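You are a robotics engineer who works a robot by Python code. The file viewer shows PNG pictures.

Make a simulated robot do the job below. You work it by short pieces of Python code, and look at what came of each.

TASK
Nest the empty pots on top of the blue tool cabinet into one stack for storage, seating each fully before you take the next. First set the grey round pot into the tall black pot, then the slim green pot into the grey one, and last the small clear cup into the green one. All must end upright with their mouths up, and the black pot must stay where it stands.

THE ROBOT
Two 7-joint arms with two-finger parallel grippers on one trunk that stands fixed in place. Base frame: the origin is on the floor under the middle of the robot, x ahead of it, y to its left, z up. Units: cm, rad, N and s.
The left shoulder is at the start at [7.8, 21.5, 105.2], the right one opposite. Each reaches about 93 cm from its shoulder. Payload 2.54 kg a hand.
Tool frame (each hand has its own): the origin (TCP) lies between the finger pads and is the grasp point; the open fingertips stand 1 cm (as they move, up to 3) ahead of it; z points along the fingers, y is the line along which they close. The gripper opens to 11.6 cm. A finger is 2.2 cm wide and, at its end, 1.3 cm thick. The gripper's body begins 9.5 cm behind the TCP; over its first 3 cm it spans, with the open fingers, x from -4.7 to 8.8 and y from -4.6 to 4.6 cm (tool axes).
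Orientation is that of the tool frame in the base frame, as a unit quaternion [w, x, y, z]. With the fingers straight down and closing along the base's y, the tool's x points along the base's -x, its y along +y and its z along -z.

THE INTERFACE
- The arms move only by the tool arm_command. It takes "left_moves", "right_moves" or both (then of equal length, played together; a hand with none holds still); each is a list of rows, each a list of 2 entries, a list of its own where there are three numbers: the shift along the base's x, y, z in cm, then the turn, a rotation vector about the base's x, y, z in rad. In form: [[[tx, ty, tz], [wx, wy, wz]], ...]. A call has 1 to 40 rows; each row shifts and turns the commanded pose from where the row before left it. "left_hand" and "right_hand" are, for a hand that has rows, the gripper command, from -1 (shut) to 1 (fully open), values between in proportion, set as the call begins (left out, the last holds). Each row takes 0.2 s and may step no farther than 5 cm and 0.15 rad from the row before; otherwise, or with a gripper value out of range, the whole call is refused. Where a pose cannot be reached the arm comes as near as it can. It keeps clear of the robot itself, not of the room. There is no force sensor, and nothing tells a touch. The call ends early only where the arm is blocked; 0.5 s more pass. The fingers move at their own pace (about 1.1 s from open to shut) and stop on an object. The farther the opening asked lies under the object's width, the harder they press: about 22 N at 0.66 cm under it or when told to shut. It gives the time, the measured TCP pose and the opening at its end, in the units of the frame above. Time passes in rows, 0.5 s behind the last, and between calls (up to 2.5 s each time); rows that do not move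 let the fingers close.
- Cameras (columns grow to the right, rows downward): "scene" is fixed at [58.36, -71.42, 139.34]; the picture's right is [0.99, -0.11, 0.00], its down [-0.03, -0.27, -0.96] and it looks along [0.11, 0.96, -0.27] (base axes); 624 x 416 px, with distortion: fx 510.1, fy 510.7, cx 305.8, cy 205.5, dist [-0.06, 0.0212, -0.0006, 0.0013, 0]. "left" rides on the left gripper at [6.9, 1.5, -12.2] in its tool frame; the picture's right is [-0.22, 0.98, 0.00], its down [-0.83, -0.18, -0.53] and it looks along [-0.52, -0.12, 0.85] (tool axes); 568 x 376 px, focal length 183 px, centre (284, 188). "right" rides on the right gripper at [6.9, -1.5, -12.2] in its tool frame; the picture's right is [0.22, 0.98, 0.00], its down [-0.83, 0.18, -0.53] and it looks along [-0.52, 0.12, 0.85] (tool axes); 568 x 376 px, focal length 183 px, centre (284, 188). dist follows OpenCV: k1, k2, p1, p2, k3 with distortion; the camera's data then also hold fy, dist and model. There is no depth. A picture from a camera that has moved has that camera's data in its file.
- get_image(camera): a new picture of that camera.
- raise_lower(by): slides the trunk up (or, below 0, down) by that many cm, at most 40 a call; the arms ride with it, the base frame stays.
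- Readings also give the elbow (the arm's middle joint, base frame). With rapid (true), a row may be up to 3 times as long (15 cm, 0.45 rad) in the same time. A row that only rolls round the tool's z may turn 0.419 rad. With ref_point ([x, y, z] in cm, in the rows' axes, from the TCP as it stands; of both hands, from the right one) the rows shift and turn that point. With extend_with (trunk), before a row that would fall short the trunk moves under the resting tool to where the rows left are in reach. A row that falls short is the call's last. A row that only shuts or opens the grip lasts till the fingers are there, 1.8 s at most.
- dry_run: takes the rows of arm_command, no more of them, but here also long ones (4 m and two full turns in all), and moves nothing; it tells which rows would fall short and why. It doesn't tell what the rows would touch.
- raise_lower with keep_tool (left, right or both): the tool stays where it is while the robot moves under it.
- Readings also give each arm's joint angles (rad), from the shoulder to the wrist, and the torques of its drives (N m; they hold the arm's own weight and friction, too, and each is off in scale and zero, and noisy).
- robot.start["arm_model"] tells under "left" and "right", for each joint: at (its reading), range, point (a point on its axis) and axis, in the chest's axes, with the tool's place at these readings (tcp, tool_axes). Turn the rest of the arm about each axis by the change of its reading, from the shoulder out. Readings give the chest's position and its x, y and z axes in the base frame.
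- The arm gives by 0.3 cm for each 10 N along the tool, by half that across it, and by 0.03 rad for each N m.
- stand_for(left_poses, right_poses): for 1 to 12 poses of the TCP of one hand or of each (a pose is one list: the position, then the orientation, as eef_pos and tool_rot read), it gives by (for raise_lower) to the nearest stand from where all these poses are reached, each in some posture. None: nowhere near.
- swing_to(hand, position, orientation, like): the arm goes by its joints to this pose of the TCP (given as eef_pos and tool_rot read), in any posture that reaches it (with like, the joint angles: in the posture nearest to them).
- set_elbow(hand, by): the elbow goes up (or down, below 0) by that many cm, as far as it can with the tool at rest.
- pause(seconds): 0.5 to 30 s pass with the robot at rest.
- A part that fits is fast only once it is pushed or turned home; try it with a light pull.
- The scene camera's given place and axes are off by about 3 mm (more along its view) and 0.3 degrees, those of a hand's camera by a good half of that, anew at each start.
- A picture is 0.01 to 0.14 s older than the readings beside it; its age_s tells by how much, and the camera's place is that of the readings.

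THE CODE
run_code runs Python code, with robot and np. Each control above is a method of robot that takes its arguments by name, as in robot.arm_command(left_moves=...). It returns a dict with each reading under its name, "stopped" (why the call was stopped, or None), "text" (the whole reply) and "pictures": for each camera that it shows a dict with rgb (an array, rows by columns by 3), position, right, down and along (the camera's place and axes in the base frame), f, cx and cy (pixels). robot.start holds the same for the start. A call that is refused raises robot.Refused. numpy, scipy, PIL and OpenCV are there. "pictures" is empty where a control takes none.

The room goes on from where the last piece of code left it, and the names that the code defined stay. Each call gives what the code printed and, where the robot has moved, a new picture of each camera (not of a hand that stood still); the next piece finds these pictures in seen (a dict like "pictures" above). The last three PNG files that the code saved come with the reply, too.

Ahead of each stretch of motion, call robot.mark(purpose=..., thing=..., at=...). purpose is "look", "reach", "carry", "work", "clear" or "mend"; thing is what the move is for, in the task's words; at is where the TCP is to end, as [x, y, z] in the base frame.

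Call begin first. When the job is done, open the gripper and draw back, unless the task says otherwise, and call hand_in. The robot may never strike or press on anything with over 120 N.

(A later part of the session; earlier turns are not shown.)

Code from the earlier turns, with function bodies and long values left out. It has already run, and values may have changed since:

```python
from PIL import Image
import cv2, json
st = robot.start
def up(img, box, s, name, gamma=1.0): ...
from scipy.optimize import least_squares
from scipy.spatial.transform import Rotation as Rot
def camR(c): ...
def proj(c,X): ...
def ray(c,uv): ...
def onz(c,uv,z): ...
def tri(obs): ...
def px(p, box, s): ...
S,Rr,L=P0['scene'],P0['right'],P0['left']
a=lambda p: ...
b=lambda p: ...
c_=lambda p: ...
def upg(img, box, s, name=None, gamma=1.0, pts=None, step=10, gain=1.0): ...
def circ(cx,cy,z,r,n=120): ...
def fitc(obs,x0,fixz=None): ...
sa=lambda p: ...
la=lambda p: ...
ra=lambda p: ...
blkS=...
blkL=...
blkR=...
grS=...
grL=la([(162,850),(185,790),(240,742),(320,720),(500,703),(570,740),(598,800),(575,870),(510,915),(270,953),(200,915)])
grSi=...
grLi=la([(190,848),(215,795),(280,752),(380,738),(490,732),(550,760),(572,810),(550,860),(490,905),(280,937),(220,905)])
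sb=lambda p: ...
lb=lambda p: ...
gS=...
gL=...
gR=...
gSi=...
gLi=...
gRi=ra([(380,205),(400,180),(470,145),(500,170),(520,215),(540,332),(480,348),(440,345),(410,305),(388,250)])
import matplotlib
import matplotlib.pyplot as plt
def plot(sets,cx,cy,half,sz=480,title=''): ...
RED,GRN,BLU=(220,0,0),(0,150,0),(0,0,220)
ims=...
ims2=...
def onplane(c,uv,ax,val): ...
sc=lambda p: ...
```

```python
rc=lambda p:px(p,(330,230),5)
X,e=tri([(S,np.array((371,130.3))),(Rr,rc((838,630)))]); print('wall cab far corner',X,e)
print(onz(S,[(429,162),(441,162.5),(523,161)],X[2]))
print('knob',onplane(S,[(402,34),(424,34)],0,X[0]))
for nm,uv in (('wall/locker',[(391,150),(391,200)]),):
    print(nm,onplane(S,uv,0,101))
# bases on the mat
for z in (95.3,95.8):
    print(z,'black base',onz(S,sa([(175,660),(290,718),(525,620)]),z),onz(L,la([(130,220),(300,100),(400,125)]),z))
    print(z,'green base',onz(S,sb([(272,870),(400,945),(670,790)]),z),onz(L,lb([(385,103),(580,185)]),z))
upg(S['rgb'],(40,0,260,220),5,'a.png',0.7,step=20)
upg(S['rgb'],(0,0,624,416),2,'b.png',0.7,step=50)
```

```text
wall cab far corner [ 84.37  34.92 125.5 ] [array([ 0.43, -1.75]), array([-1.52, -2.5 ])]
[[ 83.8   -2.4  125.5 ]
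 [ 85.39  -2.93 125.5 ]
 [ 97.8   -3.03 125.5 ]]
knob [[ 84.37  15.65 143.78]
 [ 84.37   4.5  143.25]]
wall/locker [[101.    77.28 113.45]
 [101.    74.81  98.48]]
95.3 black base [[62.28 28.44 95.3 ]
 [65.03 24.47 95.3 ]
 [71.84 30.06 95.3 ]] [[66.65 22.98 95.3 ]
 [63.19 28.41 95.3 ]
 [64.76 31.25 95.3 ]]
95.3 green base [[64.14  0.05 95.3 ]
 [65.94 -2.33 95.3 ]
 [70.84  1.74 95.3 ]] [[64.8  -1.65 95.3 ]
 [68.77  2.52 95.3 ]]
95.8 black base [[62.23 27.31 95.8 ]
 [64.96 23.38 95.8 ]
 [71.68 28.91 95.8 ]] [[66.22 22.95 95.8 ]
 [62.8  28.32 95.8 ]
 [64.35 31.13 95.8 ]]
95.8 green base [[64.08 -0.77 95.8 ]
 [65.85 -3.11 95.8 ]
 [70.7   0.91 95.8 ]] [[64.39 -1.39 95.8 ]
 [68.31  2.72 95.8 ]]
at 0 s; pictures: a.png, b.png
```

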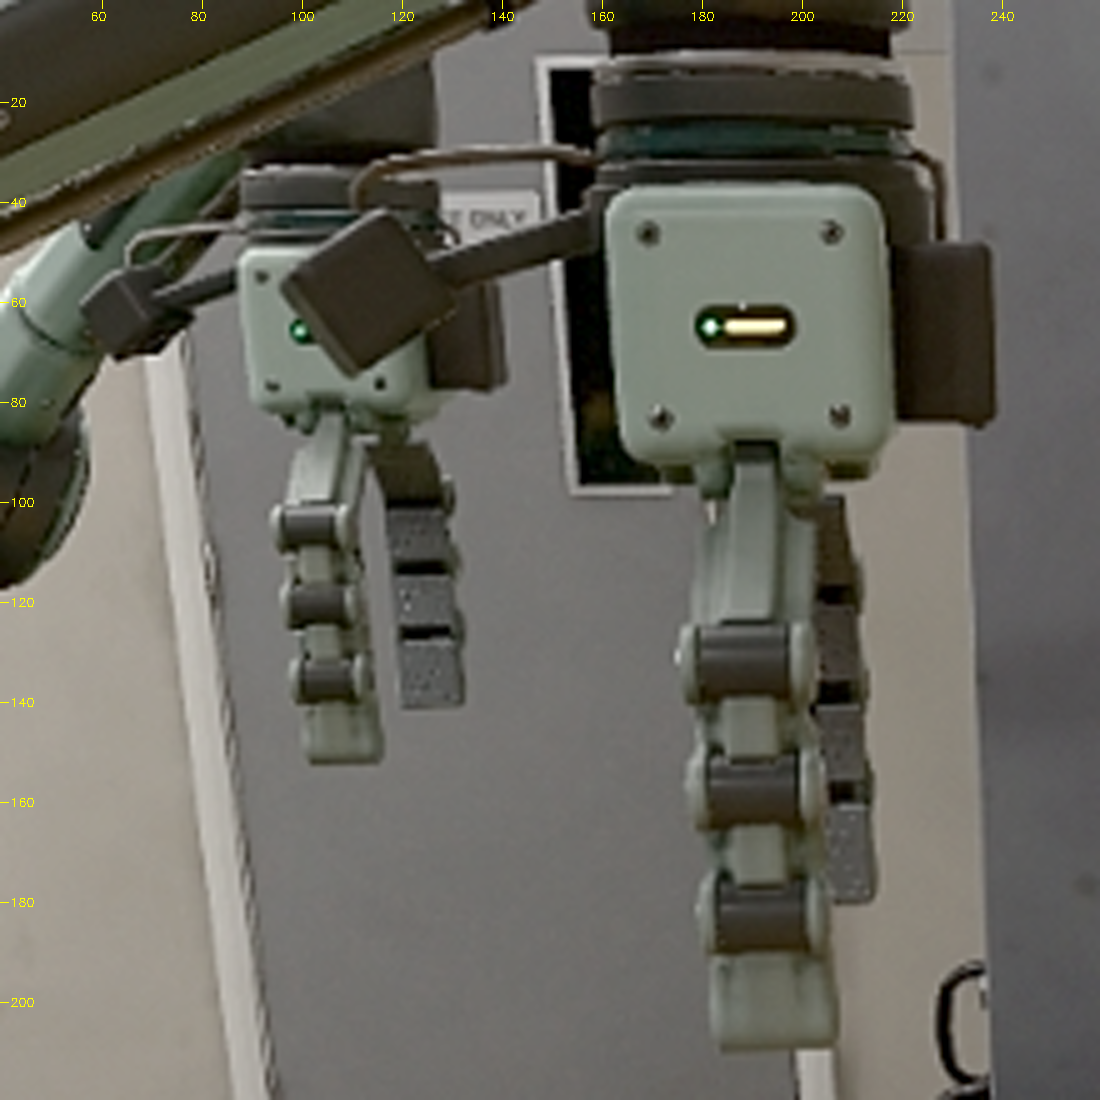

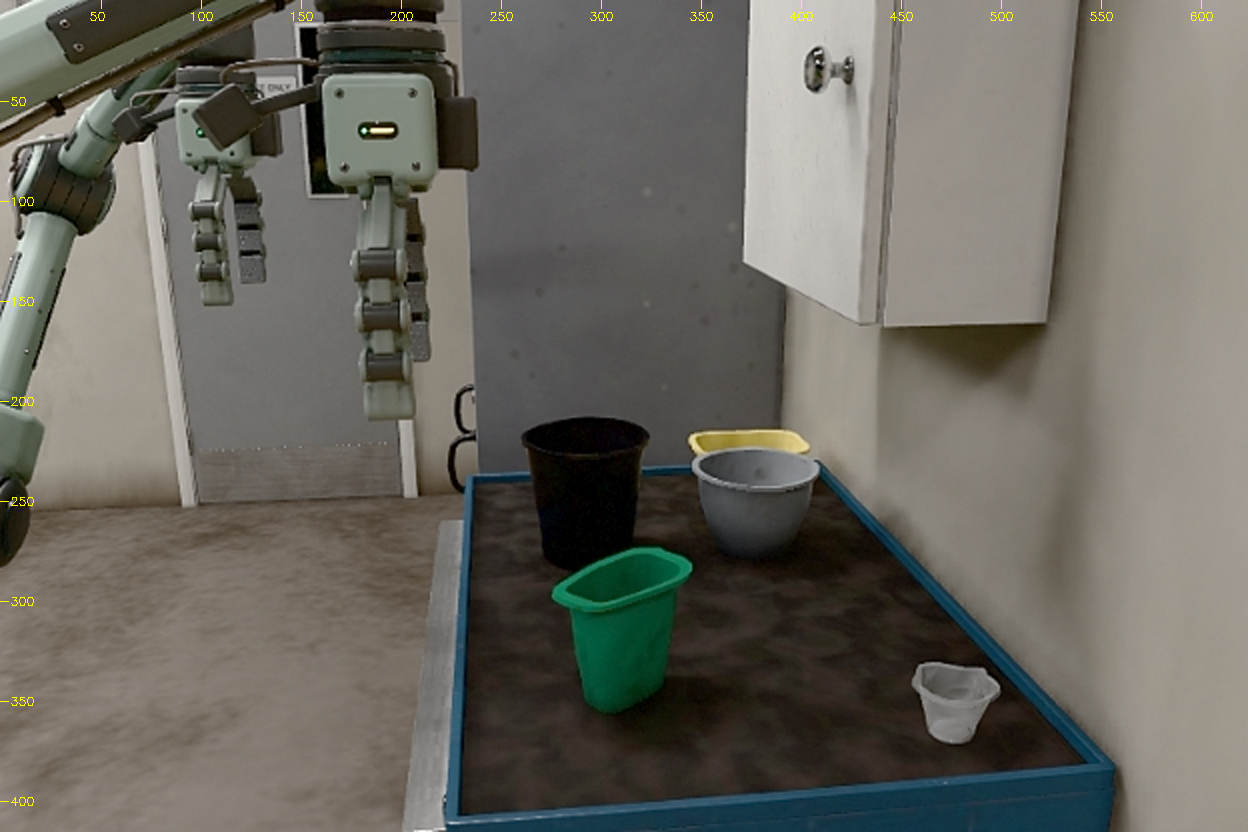

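```python
cS=sc([(152,305),(175,245),(200,178),(260,158),(340,155),(430,175),(520,192),(660,198),(680,245),(745,290),(772,330),(750,375),(690,412),(600,445),(500,448),(390,435),(290,405),(210,362)])
rb=lambda p:px(p,(262,222),20)
cR=rb([(215,490),(235,420),(290,345),(370,325),(470,322),(540,360),(600,400),(605,480),(540,530),(470,600),(390,598),(310,600),(225,555)])
cL=lb([(318,840),(335,808),(380,792),(440,790),(490,810),(510,850),(495,905),(440,918),(390,926),(340,900)])
ims=[plot([(onz(c,g,z),col) for c,g,col in((S,cS,RED),(L,cL,GRN),(Rr,cR,BLU))],91,-9,6,title=str(z)) for z in (99.9,100.3,100.7)]
ims2=[plot([(onz(c,g,z),col) for c,g,col in((S,gS,RED),(L,gL,GRN),(Rr,gR,BLU),(S,gSi,RED),(L,gLi,GRN),(Rr,gRi,BLU))],67,0,8,title=str(z)) for z in (105.7,105.9,106.1)]
Image.fromarray(np.vstack([np.hstack(ims),np.hstack(ims2)])).save('a.png')
def prof(c,uv,cx,cy):
    o=np.array(c['position']); out=[]
    for d in ray(c,uv):
        t=((np.array([cx,cy])-o[:2])@d[:2])/(d[:2]@d[:2]); p=o+t*d
        out.append((np.cross(np.r_[d[:2],0]/np.linalg.norm(d[:2]),np.r_[p[:2]-[cx,cy],0])[2],p[2]))
    return np.array(out)
print('grey',prof(S,sa([(768,305),(793,360),(800,420),(815,490),(838,560),(865,620),(1279,305),(1252,370),(1243,440),(1225,510),(1198,580),(1170,630)]),84.6,27.05).T)
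print('black',prof(S,sa([(88,200),(113,240),(128,330),(145,440),(163,550),(172,650),(598,190),(572,240),(558,330),(548,440),(535,550),(528,610)]),66.95,27.5).T)
```

```text
grey [[  6.74   6.05   5.82   5.38   4.72   3.95  -6.45  -5.86  -5.74  -5.38  -4.79  -4.13]
 [104.65 103.13 101.45  99.48  97.49  95.78 105.29 103.46 101.52  99.53  97.49  96.  ]]
black [[  6.67   6.06   5.73   5.36   4.96   4.78  -6.3   -5.65  -5.31  -5.08  -4.76  -4.58]
 [108.38 107.29 104.85 101.83  98.76  95.92 108.53 107.18 104.74 101.72  98.65  96.96]]
at 0 s; pictures: a.png
```

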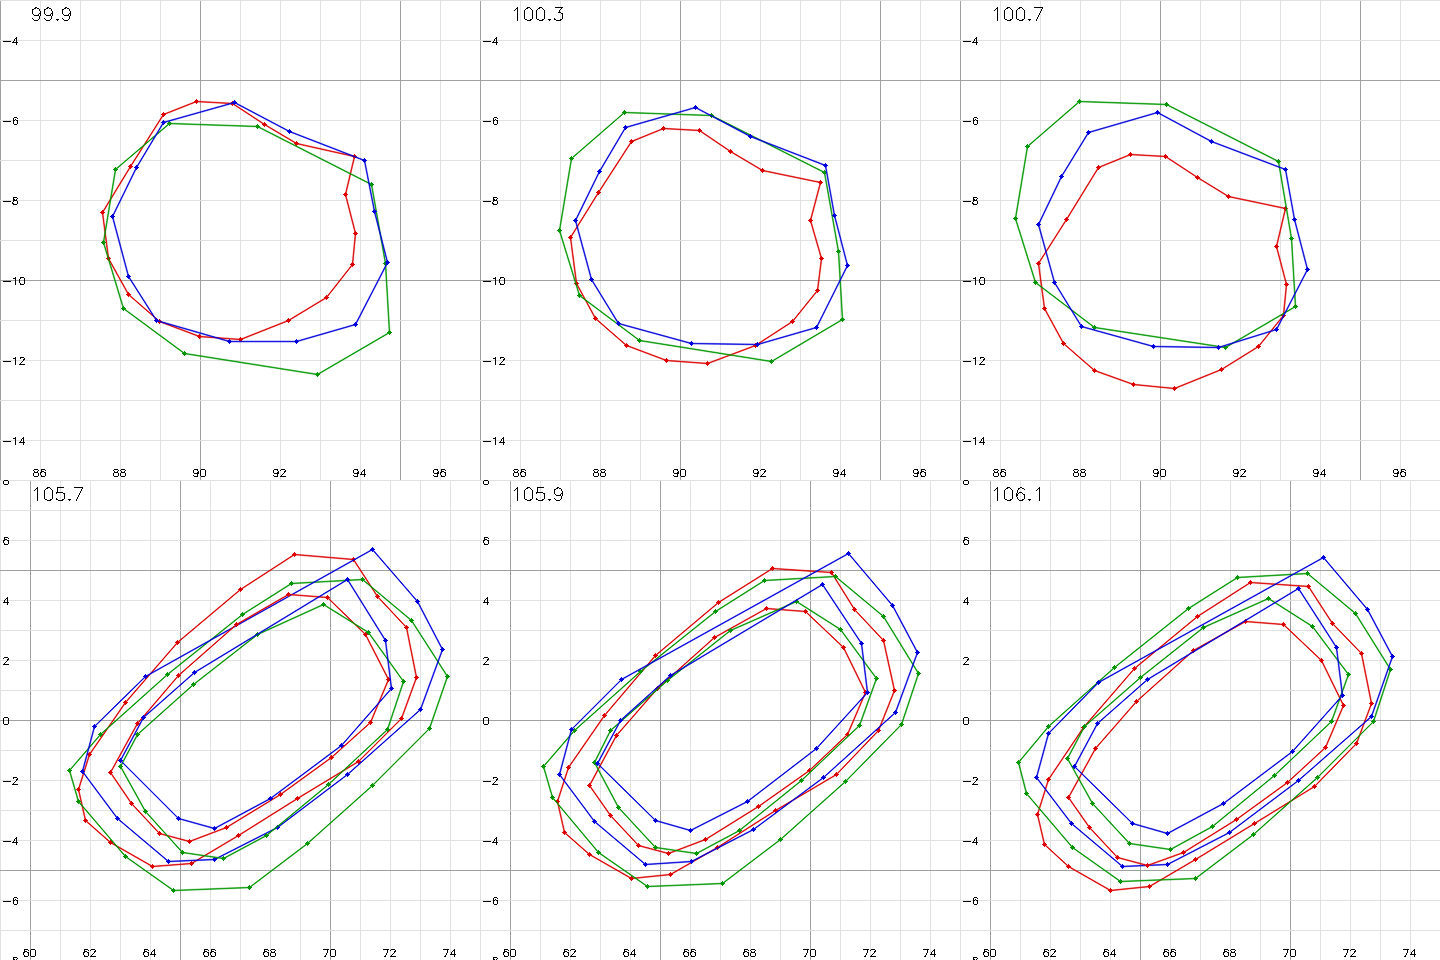

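```python
from scipy.spatial.transform import Slerp
from scipy.interpolate import PchipInterpolator
def Rq(q): return Rot.from_quat([q[1],q[2],q[3],q[0]])
def qR(R): q=R.as_quat(); return [float(q[3]),float(q[0]),float(q[1]),float(q[2])]
DOWN=Rot.from_matrix(np.diag([-1.,1,-1]))
def ori(yaw,pitch,roll=0): # deg; pitch: fingers swing forward from straight down
    return Rot.from_euler('z',yaw,degrees=True)*Rot.from_euler('x',roll,degrees=True)*Rot.from_euler('y',-pitch,degrees=True)*DOWN
cur={h:(np.array(st[h+'_eef_pos'],float),Rq(st[h+'_tool_rot'])) for h in('left','right')}
def path(start,wps,v=3.5,w=0.11,n=None,ease=True):
    Pp=[start[0]]+[np.array(p,float) for p,_ in wps]; Rs=[start[1]]+[r for _,r in wps]
    seg=[max(np.linalg.norm(Pp[i+1]-Pp[i])/v,(Rs[i+1]*Rs[i].inv()).magnitude()/w,1e-3) for i in range(len(wps))]
    T=np.r_[0,np.cumsum(seg)]
    fp=PchipInterpolator(T,np.array(Pp)) if len(wps)>1 else (lambda t:Pp[0]+np.outer(t/T[-1],Pp[1]-Pp[0]))
    fr=Slerp(T,Rot.concatenate(Rs))
    if n is None: n=int(np.ceil(T[-1]))+(2 if ease else 0)
    wt=np.ones(n)
    if ease and n>=4: wt[0]=wt[-1]=0.35; wt[1]=wt[-2]=0.75
    t=np.clip(np.r_[0,np.cumsum(wt)]/wt.sum()*T[-1],0,T[-1])
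    X=fp(t); R=fr(t)
    rows=[[[float(a) for a in X[i+1]-X[i]],[float(a) for a in (R[i+1]*R[i].inv()).as_rotvec()]] for i in range(n)]
    return rows,X,R
def show(r,hands=('left','right')):
    print('stopped',r['stopped'],'clock',r.get('clock'))
    for h in hands:
        if h+'_eef_pos' in r:
            print(h,'pos',r[h+'_eef_pos'],'err',np.array(r[h+'_eef_pos'])-cur[h][0],'roterr',np.round((Rq(r[h+'_tool_rot'])*cur[h][1].inv()).as_rotvec(),3),'open',r[h+'_opening'])
            print('   q',r[h+'_joint angles'],'tau',r[h+'_joint torques'],'elbow',r[h+'_elbow'])
    print('chest',r.get('chest position'))
def go(h,wps,grip=None,**k):
    rows,X,R=path(cur[h],wps,**k)
    kw={h+'_moves':rows}
    if grip is not None: kw[h+'_hand']=grip
    r=robot.arm_command(**kw); cur[h]=(X[-1],R[-1]); show(r,(h,)); return r
def dry(h,wps,**k):
    rows,X,R=path(cur[h],wps,**k); r=robot.dry_run(**{h+'_moves':rows}); print(len(rows),r['text']); return r
gopen=lambda cm: float(np.clip(cm/11.6*2-1,-1,1))
GC=np.array([84.6,27.05]); BC=np.array([67.0,27.6])
yaw=15; Rg=ori(yaw,45); print(Rg.as_matrix())
u=np.array([np.cos(np.radians(yaw)),np.sin(np.radians(yaw)),0]); nv=np.array([-u[1],u[0],0]); zt=Rg.as_matrix()[:,2]
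rimpt=np.r_[GC,104.9]-6.15*nv
grasp=rimpt-1.4*zt
pre=grasp+np.array([0,0,6.0])-3.0*u
print(grasp,pre)
d=np.r_[BC-GC,0]
dry('left',[(pre,Rg),(grasp,Rg),(grasp+[-1,0,6],Rg),(grasp+[-4.5,0,14.5],Rg),(grasp+d+[0,0,15],Rg),(grasp+d+[0,0,6],Rg)],v=4.5,w=0.14,ease=False)
yl=onz(S,sa([(755,195),(1160,160),(1240,232)]),103); print('yellow',tri([(S,sa((1240,232))),(L,la((800,865)))]))
```

```text
[[-0.68 -0.26  0.68]
 [-0.18  0.97  0.18]
 [-0.71  0.   -0.71]]
[ 85.24  20.85 105.89] [ 82.34  20.08 111.89]
21 every row is in reach
yellow (array([ 95.03,  41.9 , 101.68]), [array([-0.03,  0.07]), array([0.03, 0.05])])
at 0 s; pictures: scene
```

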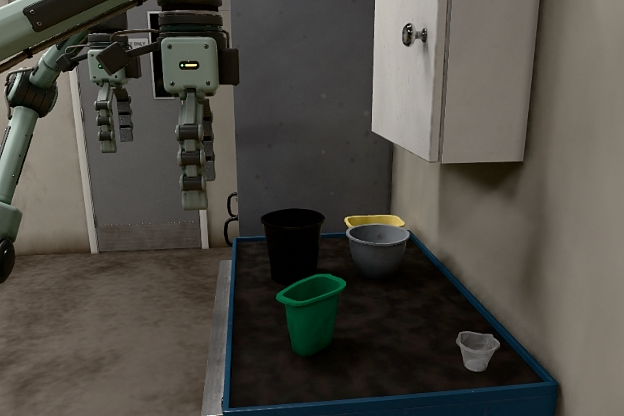

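```python
robot.mark(purpose='reach',thing='grey round pot',at=[float(x) for x in grasp])
r=go('left',[(pre,Rg)],grip=gopen(3.6),v=4.0)
```

```text
stopped None clock 3.5
left pos [82.23, 20.17, 111.93] err [-0.11  0.09  0.04] roterr [-0.  0. -0.] open 3.59
   q [2.204, 0.307, -2.157, 0.951, -1.452, 1.103, -2.272] tau [19.97, -0.38, 8.05, -5.47, -0.66, -0.89, 0.0] elbow [35.75, 30.7, 124.48]
chest [4.81, -0.04, 105.35]
at 4 s; pictures: scene, left
```

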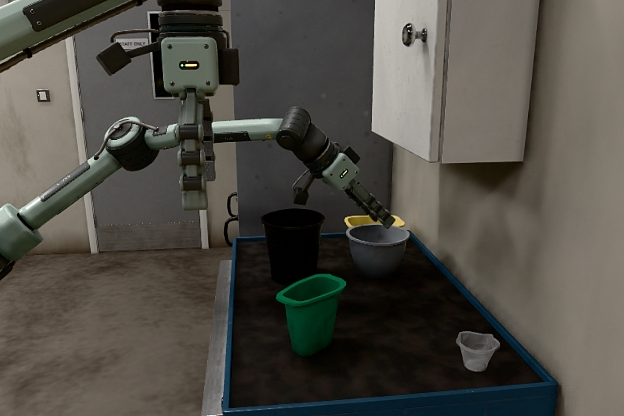

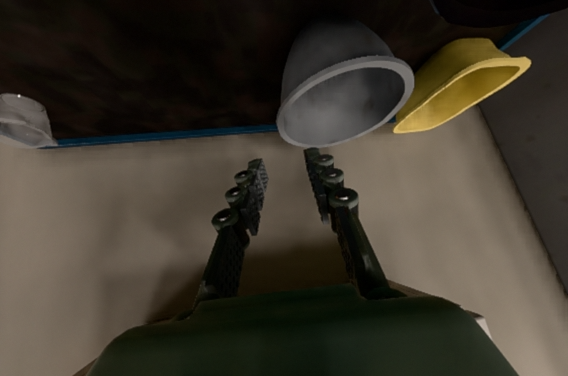

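```python
S1,L1=seen['scene'],seen['left']; r1=r
def toolpts(r,h,P): return np.array(r[h+'_eef_pos'])+Rq(r[h+'_tool_rot']).apply(np.array(P,float))
def fingers(r,h,tip,op=None):
    o=(r[h+'_opening'] if op is None else op)/2; P=[]
    for s in(-1,1):
        for x in np.linspace(-1.1,1.1,12): P+= [(x,s*o,tip),(x,s*(o+1.3),tip)]
        for z in np.linspace(tip-2.3,tip,12): P+= [(-1.1,s*o,z),(1.1,s*o,z)]
    return toolpts(r,h,P)
upg(L1['rgb'],(235,10,425,240),5,'a.png',0.6,pts=[(proj(L1,circ(84.6,27.05,104.9,6.6)),(255,0,0)),(proj(L1,circ(84.6,27.05,104.9,5.75)),(255,0,0)),(proj(L1,fingers(r1,'left',3.0)),(0,255,0))])
upg(S1['rgb'],(280,130,420,260),8,'b.png',0.6,pts=[(proj(S1,fingers(r1,'left',3.0)),(0,255,0)),(proj(S1,toolpts(r1,'left',[(0,0,0),(0,-4.6,-9.5),(0,-4.6,-12.5),(6.9,1.5,-12.2)])),(255,0,0))])
upg(L1['rgb'],(0,70,90,170),9,'c.png',0.6)
```

```text
at 4 s; pictures: a.png, b.png, c.png
```

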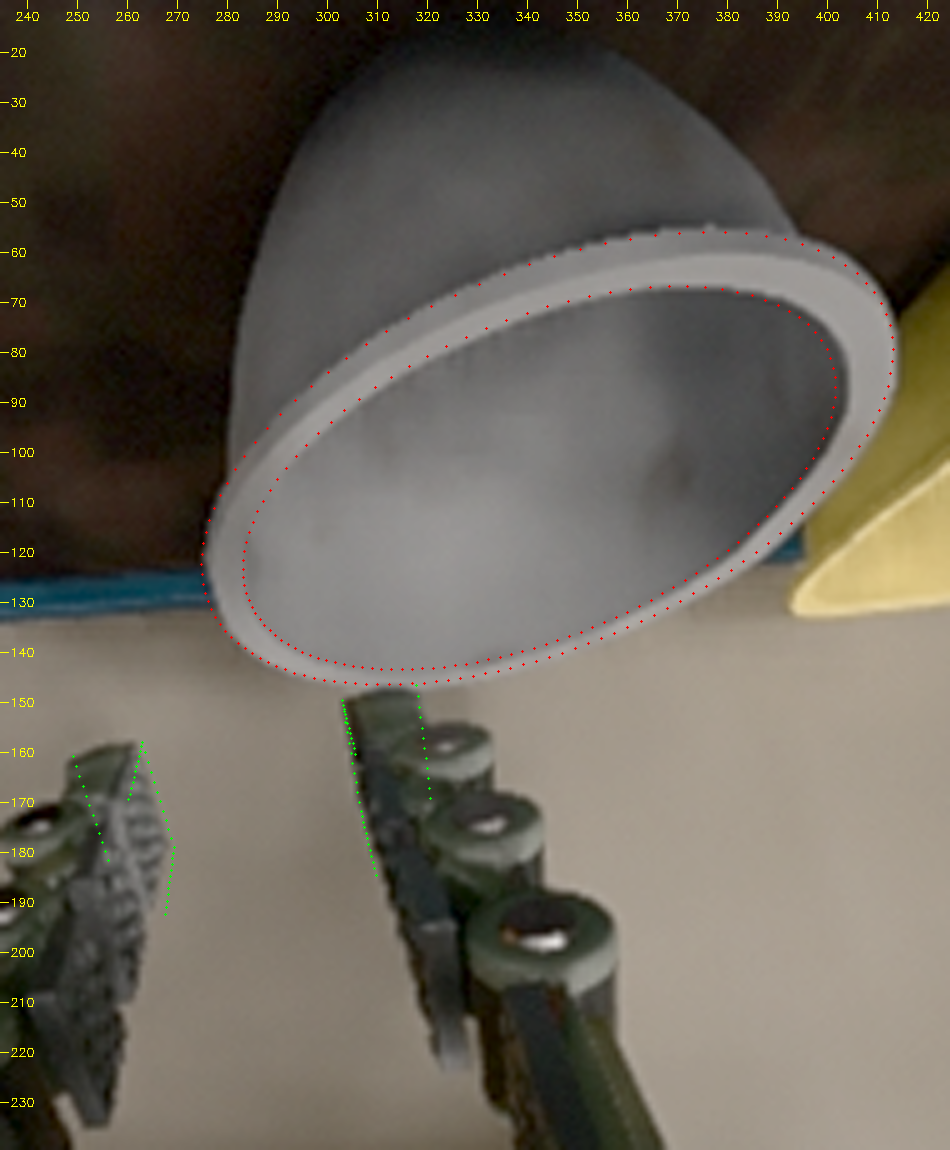

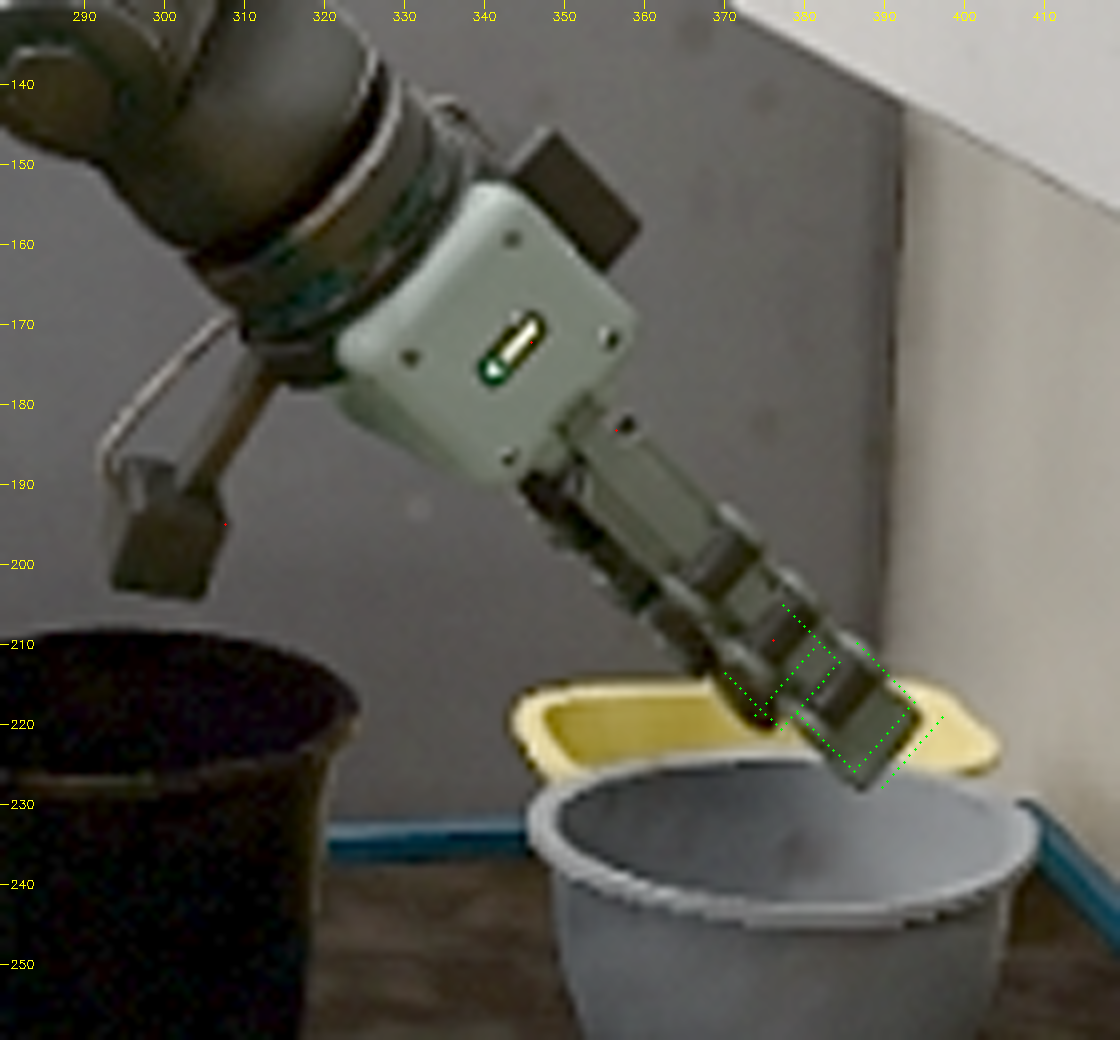

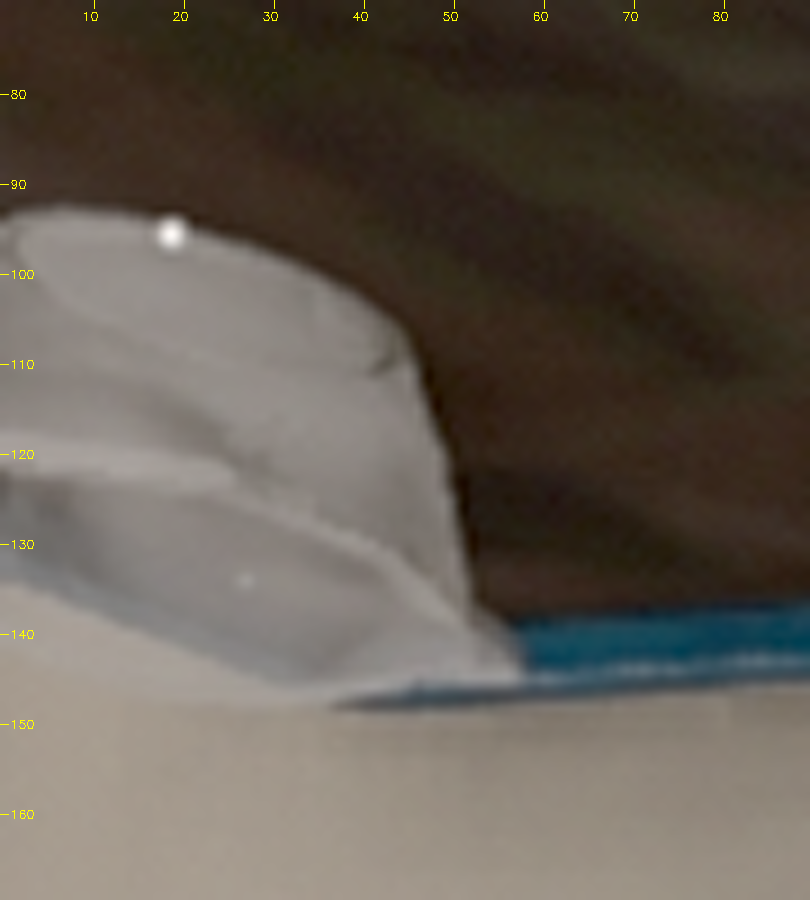

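```python
GC=np.array([84.6,27.15])
rimpt=np.r_[GC,104.9]-6.1*nv
grasp=rimpt-1.35*zt
robot.mark(purpose='reach',thing='grey round pot',at=[float(x) for x in grasp])
r=go('left',[(grasp,Rg)],v=2.0)
Lg=robot.get_image(camera='left')['pictures']['left']
Image.fromarray(Lg['rgb']).save('a.png')
r=robot.arm_command(left_moves=[[[0,0,0],[0,0,0]]],left_hand=-1); show(r,('left',))
```

```text
stopped None clock 5.1
left pos [85.09, 21.02, 105.74] err [-0.17  0.01 -0.11] roterr [-0.  0.  0.] open 3.59
   q [2.077, 0.304, -2.14, 0.897, -1.525, 1.025, -2.262] tau [20.17, -1.04, 8.19, -5.57, -0.63, -0.89, -0.01] elbow [37.9, 30.25, 120.45]
chest [4.81, -0.03, 105.35]
stopped None clock 6.1
left pos [85.07, 21.04, 105.99] err [-0.19  0.03  0.14] roterr [ 0.01  0.   -0.  ] open 1.34
   q [2.079, 0.302, -2.142, 0.897, -1.527, 1.026, -2.265] tau [19.35, -1.14, 7.52, -4.84, -0.28, -0.48, 0.12] elbow [38.0, 30.12, 120.8]
chest [4.79, -0.05, 105.35]
at 6 s; pictures: scene, left, a.png
```

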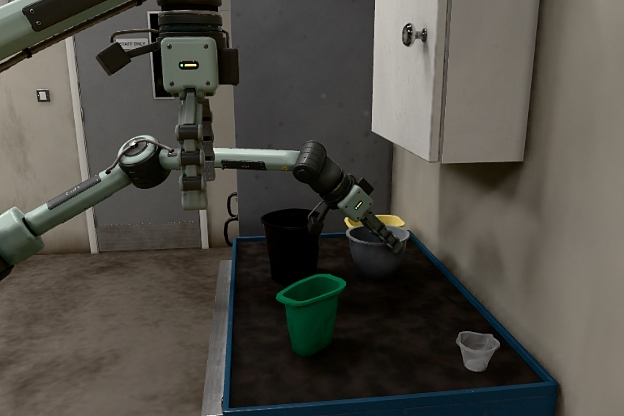

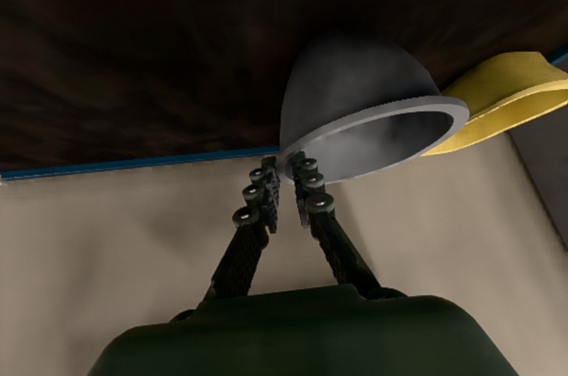

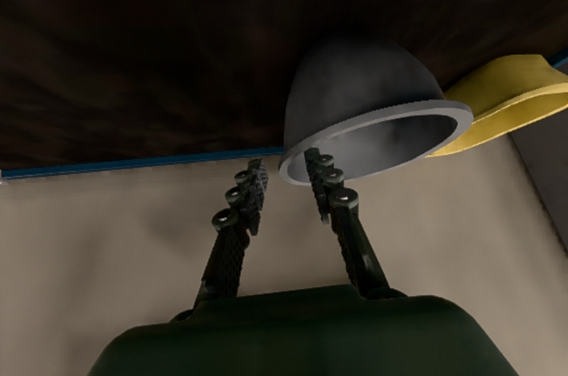

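```python
S2,L2,r2=seen['scene'],seen['left'],r
upg(L2['rgb'],(225,110,345,240),8,'a.png',0.5)
upg(S2['rgb'],(290,180,420,290),8,'b.png',0.6)
upg(L2['rgb'],(225,10,485,240),4,'c.png',0.6,pts=[(proj(L2,circ(*GC,104.9,6.6)),(255,0,0)),(proj(L2,circ(*GC,105.0,5.8)),(255,0,0))])
```

```text
at 6 s; pictures: a.png, b.png, c.png
```

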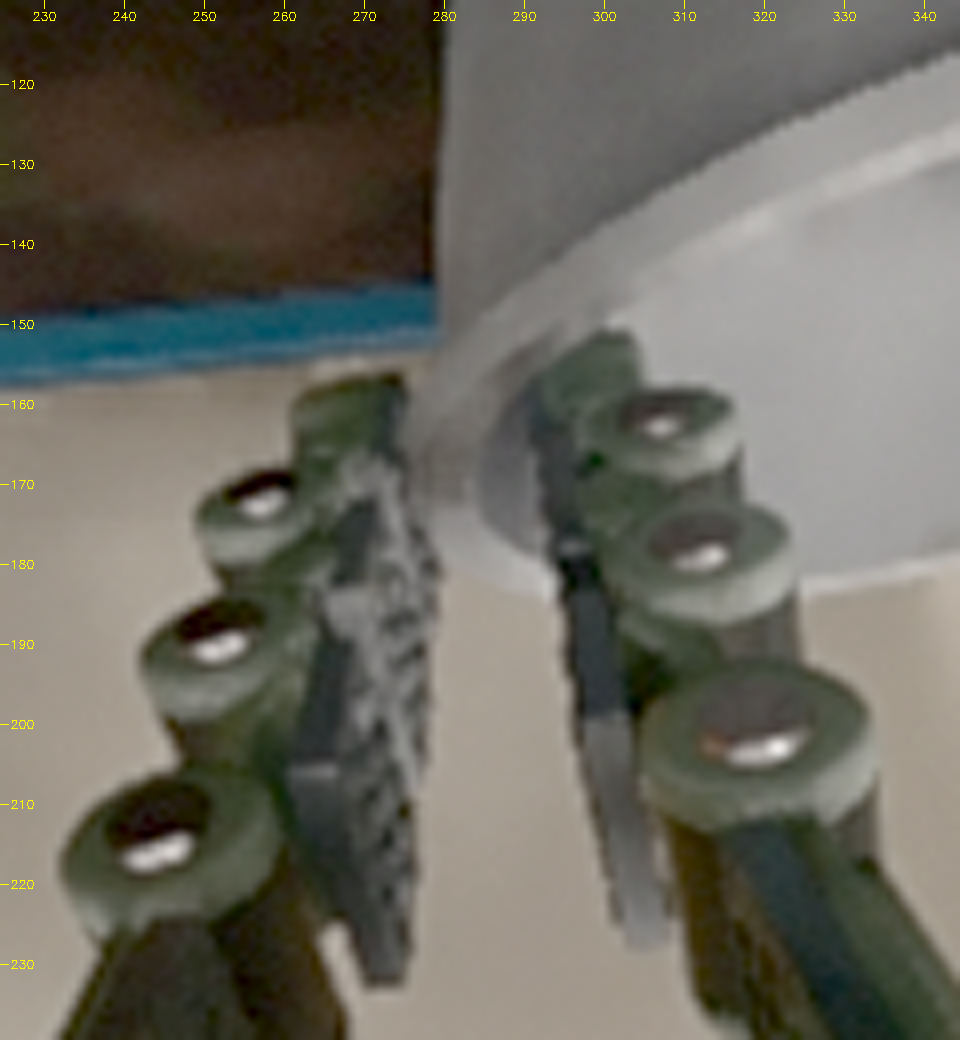

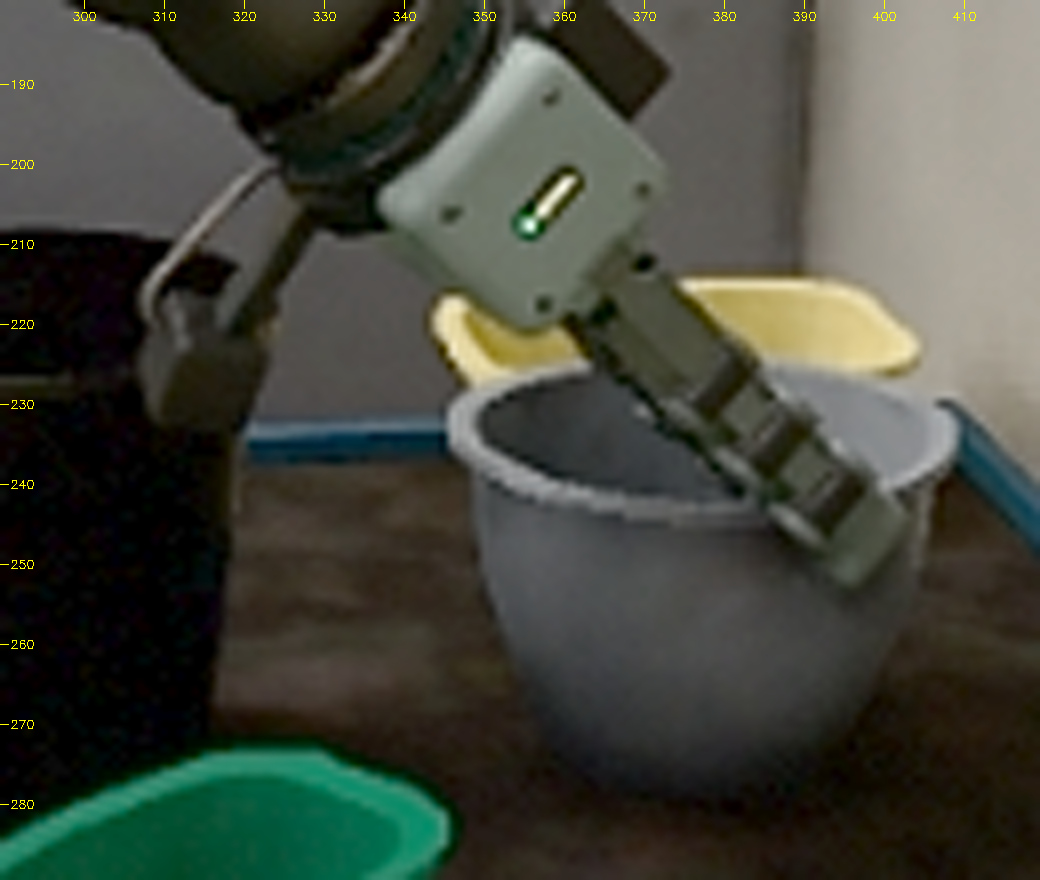

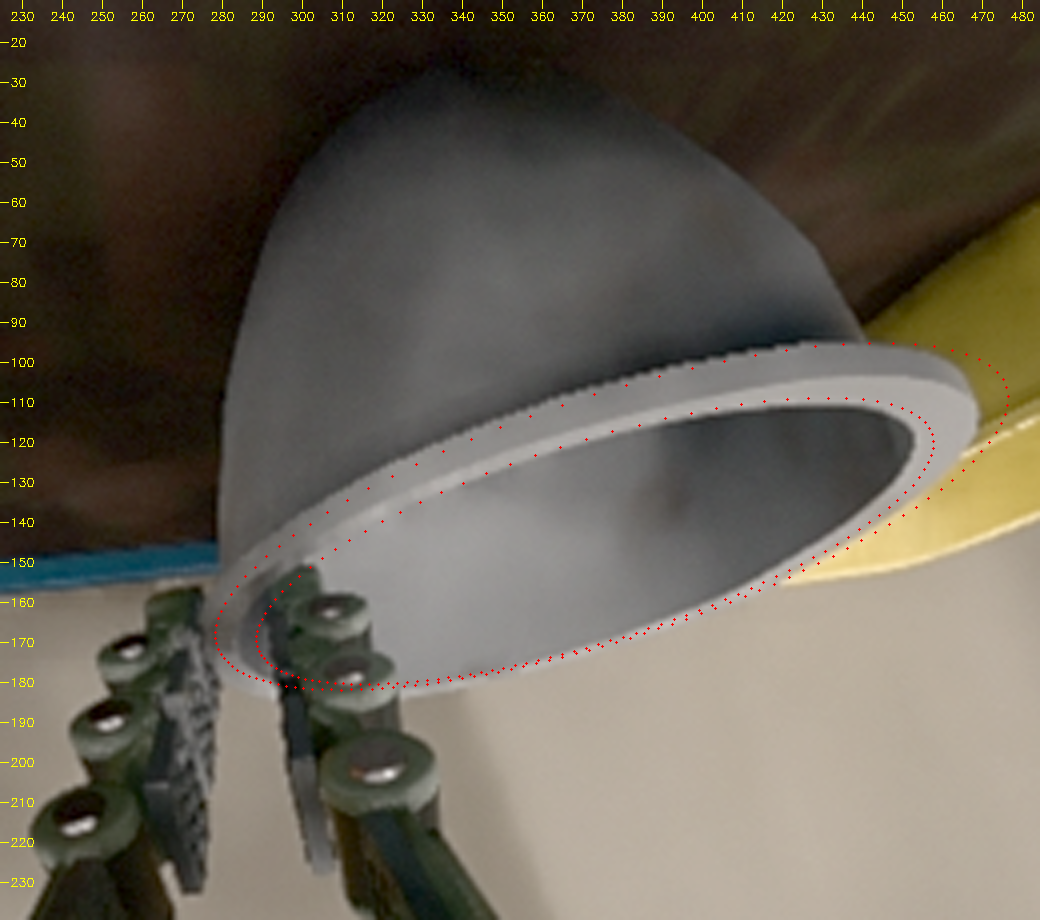

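```python
dBG=np.r_[BC-GC,0]
robot.mark(purpose='carry',thing='grey round pot',at=[float(x) for x in grasp+dBG+[0,0,6]])
wps=[(grasp+[-0.3,0,4.5],Rg),(grasp+[-2.2,0,11],Rg),(grasp+[-4.5,0,15.3],Rg)]
rr=dry('left',wps,v=2.6)
if 'every row is in reach' in rr['text']:
    r=go('left',wps,v=2.6)
```

```text
9 every row is in reach
stopped None clock 8.4
left pos [80.67, 21.06, 121.0] err [-0.09  0.05 -0.15] roterr [-0.  0. -0.] open 1.16
   q [2.251, 0.265, -2.028, 0.756, -1.435, 1.272, -2.445] tau [18.95, -1.28, 7.09, -4.82, -0.63, -1.07, 0.01] elbow [35.03, 29.01, 126.25]
chest [4.82, -0.04, 105.35]
at 8 s; pictures: scene, left
```

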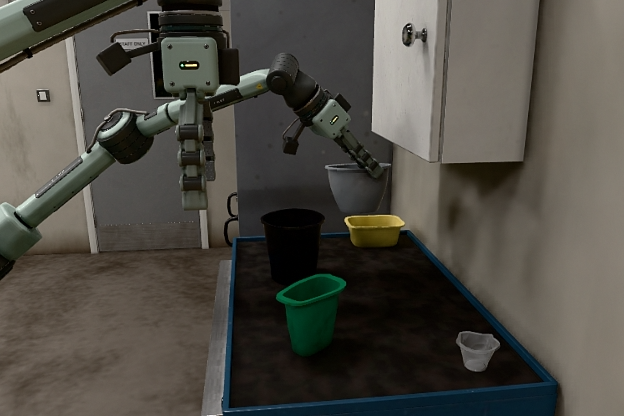

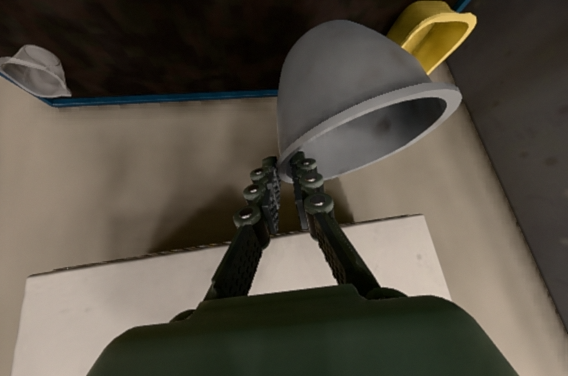

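```python
S3,L3,r3=seen['scene'],seen['left'],r
upg(L3['rgb'],(265,5,475,195),5,'a.png',0.7)
upg(S3['rgb'],(310,140,410,225),10,'b.png',0.7)
upg(L3['rgb'],(0,30,90,115),10,'c.png',0.7)
```

```text
at 8 s; pictures: a.png, b.png, c.png
```

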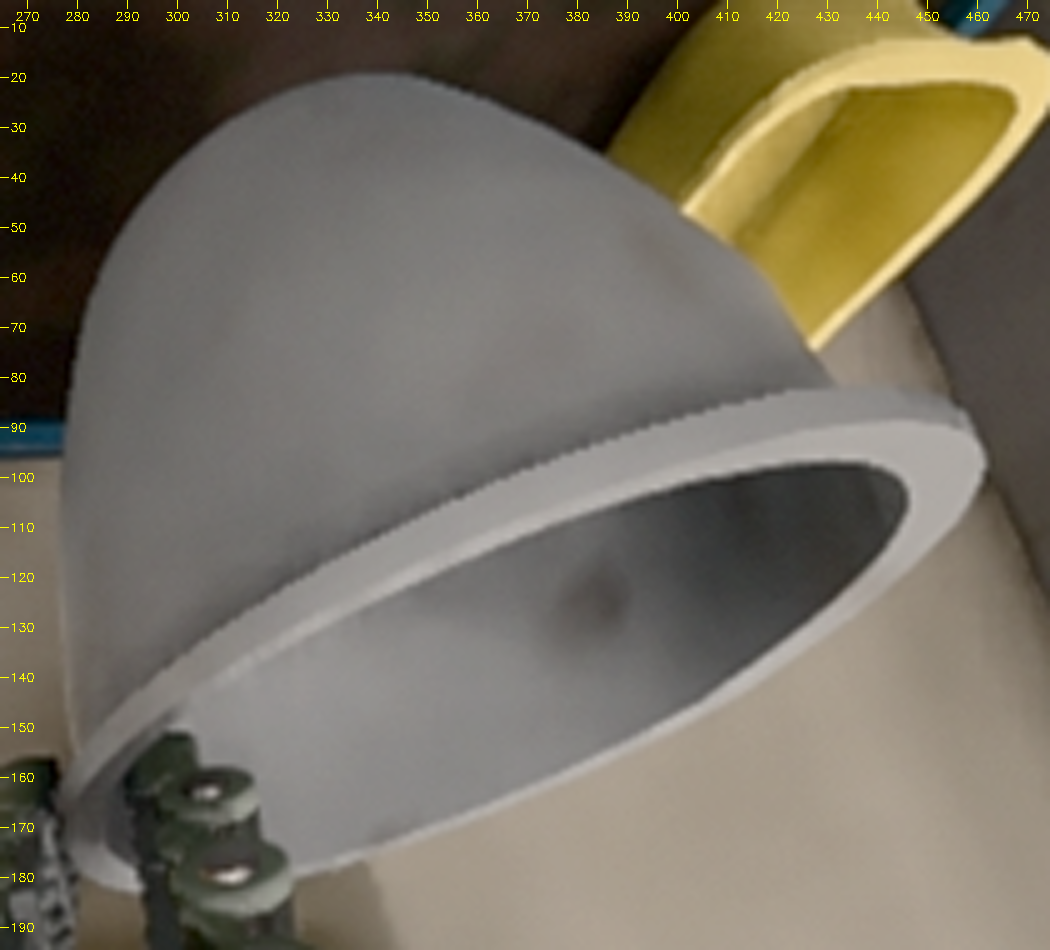

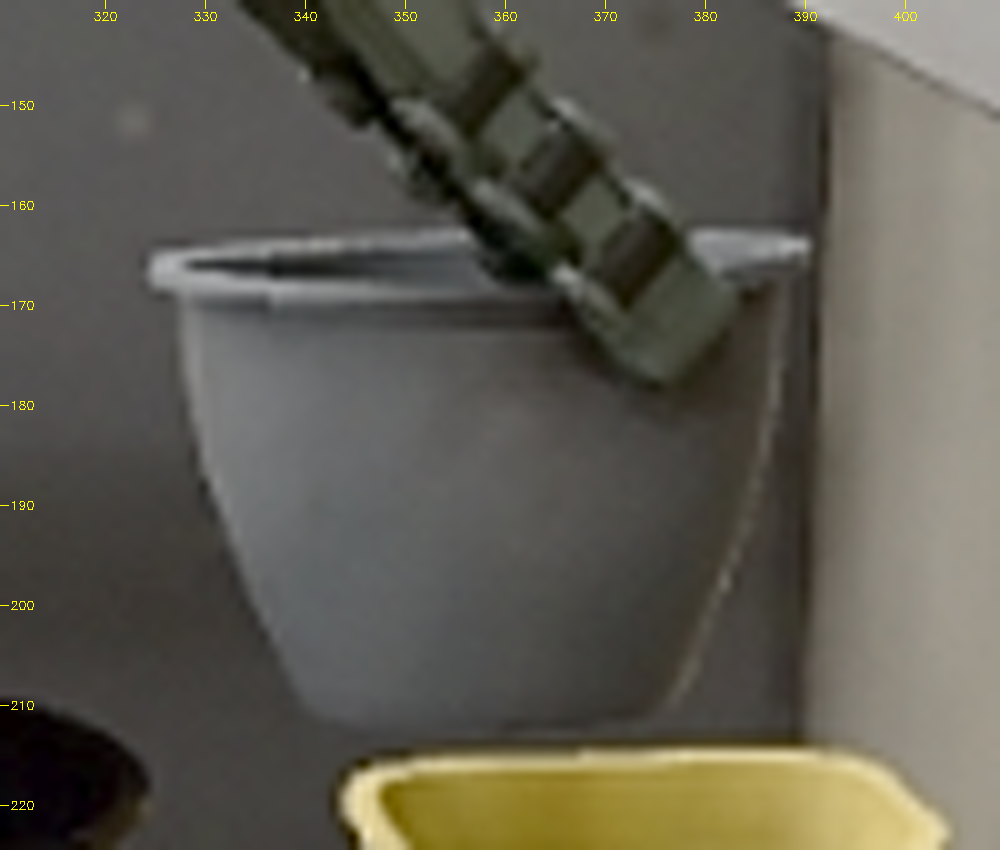

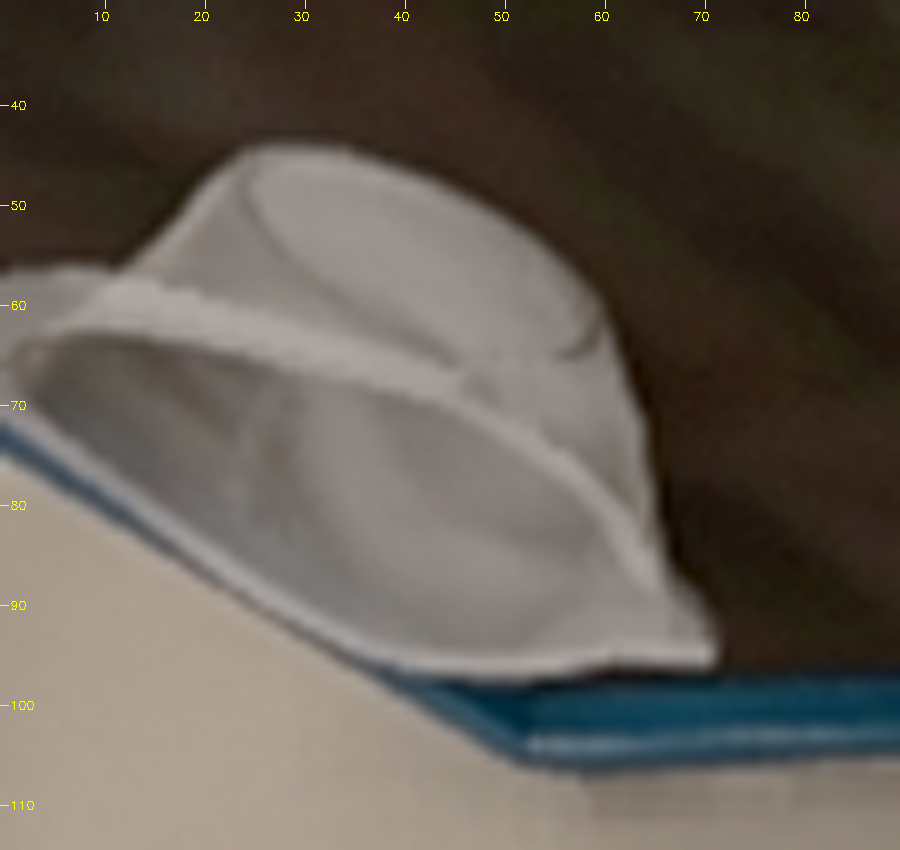

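```python
def nrm(a,b): v=np.array([a,b,1.]); return v/np.linalg.norm(v)
def circ3(c,n,r,N=120):
    e1=np.cross([0,1,0],n); e1/=np.linalg.norm(e1); e2=np.cross(n,e1); t=np.linspace(0,2*np.pi,N,endpoint=False)
    return np.array(c)+r*(np.outer(np.cos(t),e1)+np.outer(np.sin(t),e2))
def cres(c,uv,cen,n,rad):
    q=proj(c,circ3(cen,n,rad,720)).astype(np.float32).reshape(-1,1,2)
    return [cv2.pointPolygonTest(q,(float(a),float(b)),True) for a,b in uv]
def fit3(obs,x0,fixr=None,level=False):
    def res(p):
        n=nrm(0,0) if level else nrm(p[3],p[4]); out=[]
        for c,uv,dr,dh in obs: out+=cres(c,uv,p[:3]+n*dh,n,(fixr or p[5])+dr)
        return np.array(out)
    def jac(p):
        J=[]
        for i in range(6):
            d=np.zeros(6); d[i]=0.02 if i not in(3,4) else 0.003; J.append((res(p+d)-res(p-d))/(2*d[i]))
        return np.array(J).T
    r=least_squares(res,np.array(x0,float),jac=jac); return r.x,r.fun
z1=lambda p:px(p,(235,10),5)
in1=z1([(246,575),(270,490),(340,420),(430,362),(550,310),(680,286),(790,300),(845,360),(835,440),(760,525),(640,600),(520,650),(400,672),(300,655),(255,620)])
print('before',fit3([(L1,in1,0,0),(S,grSi,0,0)],[84.6,27.1,105,0,0,5.8]))
print('before, level',fit3([(L1,in1,0,0),(S,grSi,0,0)],[84.6,27.1,105,0,0,5.8],level=True)[0])
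z3=lambda p:px(p,(265,5),5)
in3=z3([(104,830),(125,775),(180,712),(270,657),(400,585),(550,517),(700,475),(820,460),(890,472),(908,500),(885,560),(810,625),(700,700),(130,865)])
z3s=lambda p:px(p,(310,140),10)
in3s=z3s([(182,267),(260,256),(360,250),(460,247),(260,279),(360,286),(460,287)])
p,f=fit3([(L3,in3,0,0),(S3,in3s,0,0)],[80.1,27.1,119.5,0,0.1,5.8],fixr=5.8); print('held',p,np.degrees(np.arctan(p[3:5])),f)
pL,f=fit3([(L3,in3,0,0)],[80.1,27.1,119.5,0,0.1,5.8],fixr=5.8); print('held, hand only',pL,np.degrees(np.arctan(pL[3:5])),f)
n=nrm(*p[3:5])
upg(S3['rgb'],(310,140,410,225),10,'b.png',0.7,pts=[(proj(S3,circ3(p[:3]-0.2*n,n,6.6)),(255,0,0)),(proj(S3,circ3(p[:3]-9.2*n,n,3.6)),(255,0,0))])
upg(L3['rgb'],(265,5,475,195),5,'a.png',0.7,pts=[(proj(L3,circ3(p[:3],n,6.55)),(255,0,0)),(proj(L3,circ3(p[:3],n,5.8)),(255,0,0)),(proj(L3,circ3(p[:3]-9.2*n,n,3.6)),(255,0,0))])
```

```text
before (array([ 84.68,  27.2 , 104.86,   0.01,   0.02,   5.9 ]), array([ 0.64, -0.67, -0.04,  0.41,  0.28,  0.35, -0.04,  0.07, -0.77,  0.01,  0.81,  0.18, -0.48, -0.35, -0.35, -0.63,  0.54,  0.46,  0.1 , -0.33, -0.14,
        0.61,  0.94, -0.24, -0.73, -0.85, -0.51]))
before, level [ 84.66  27.19 104.89   0.     0.     5.83]
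held [ 80.02  26.81 119.59  -0.01   0.12   5.8 ] [-0.67  6.9 ] [ 0.31  0.11 -0.99  0.55  0.57 -0.21  0.31  0.42 -0.04  0.04 -0.43  0.45  0.09 -0.49 -2.54  0.49  1.58  1.95 -1.8  -2.02 -2.05]
held, hand only [ 80.01  26.8  119.6   -0.01   0.12   5.8 ] [-0.55  6.94] [ 0.45  0.13 -1.06  0.42  0.39 -0.42  0.1   0.24 -0.13  0.08 -0.39  0.45  0.04 -0.42]
at 8 s; pictures: b.png, a.png
```

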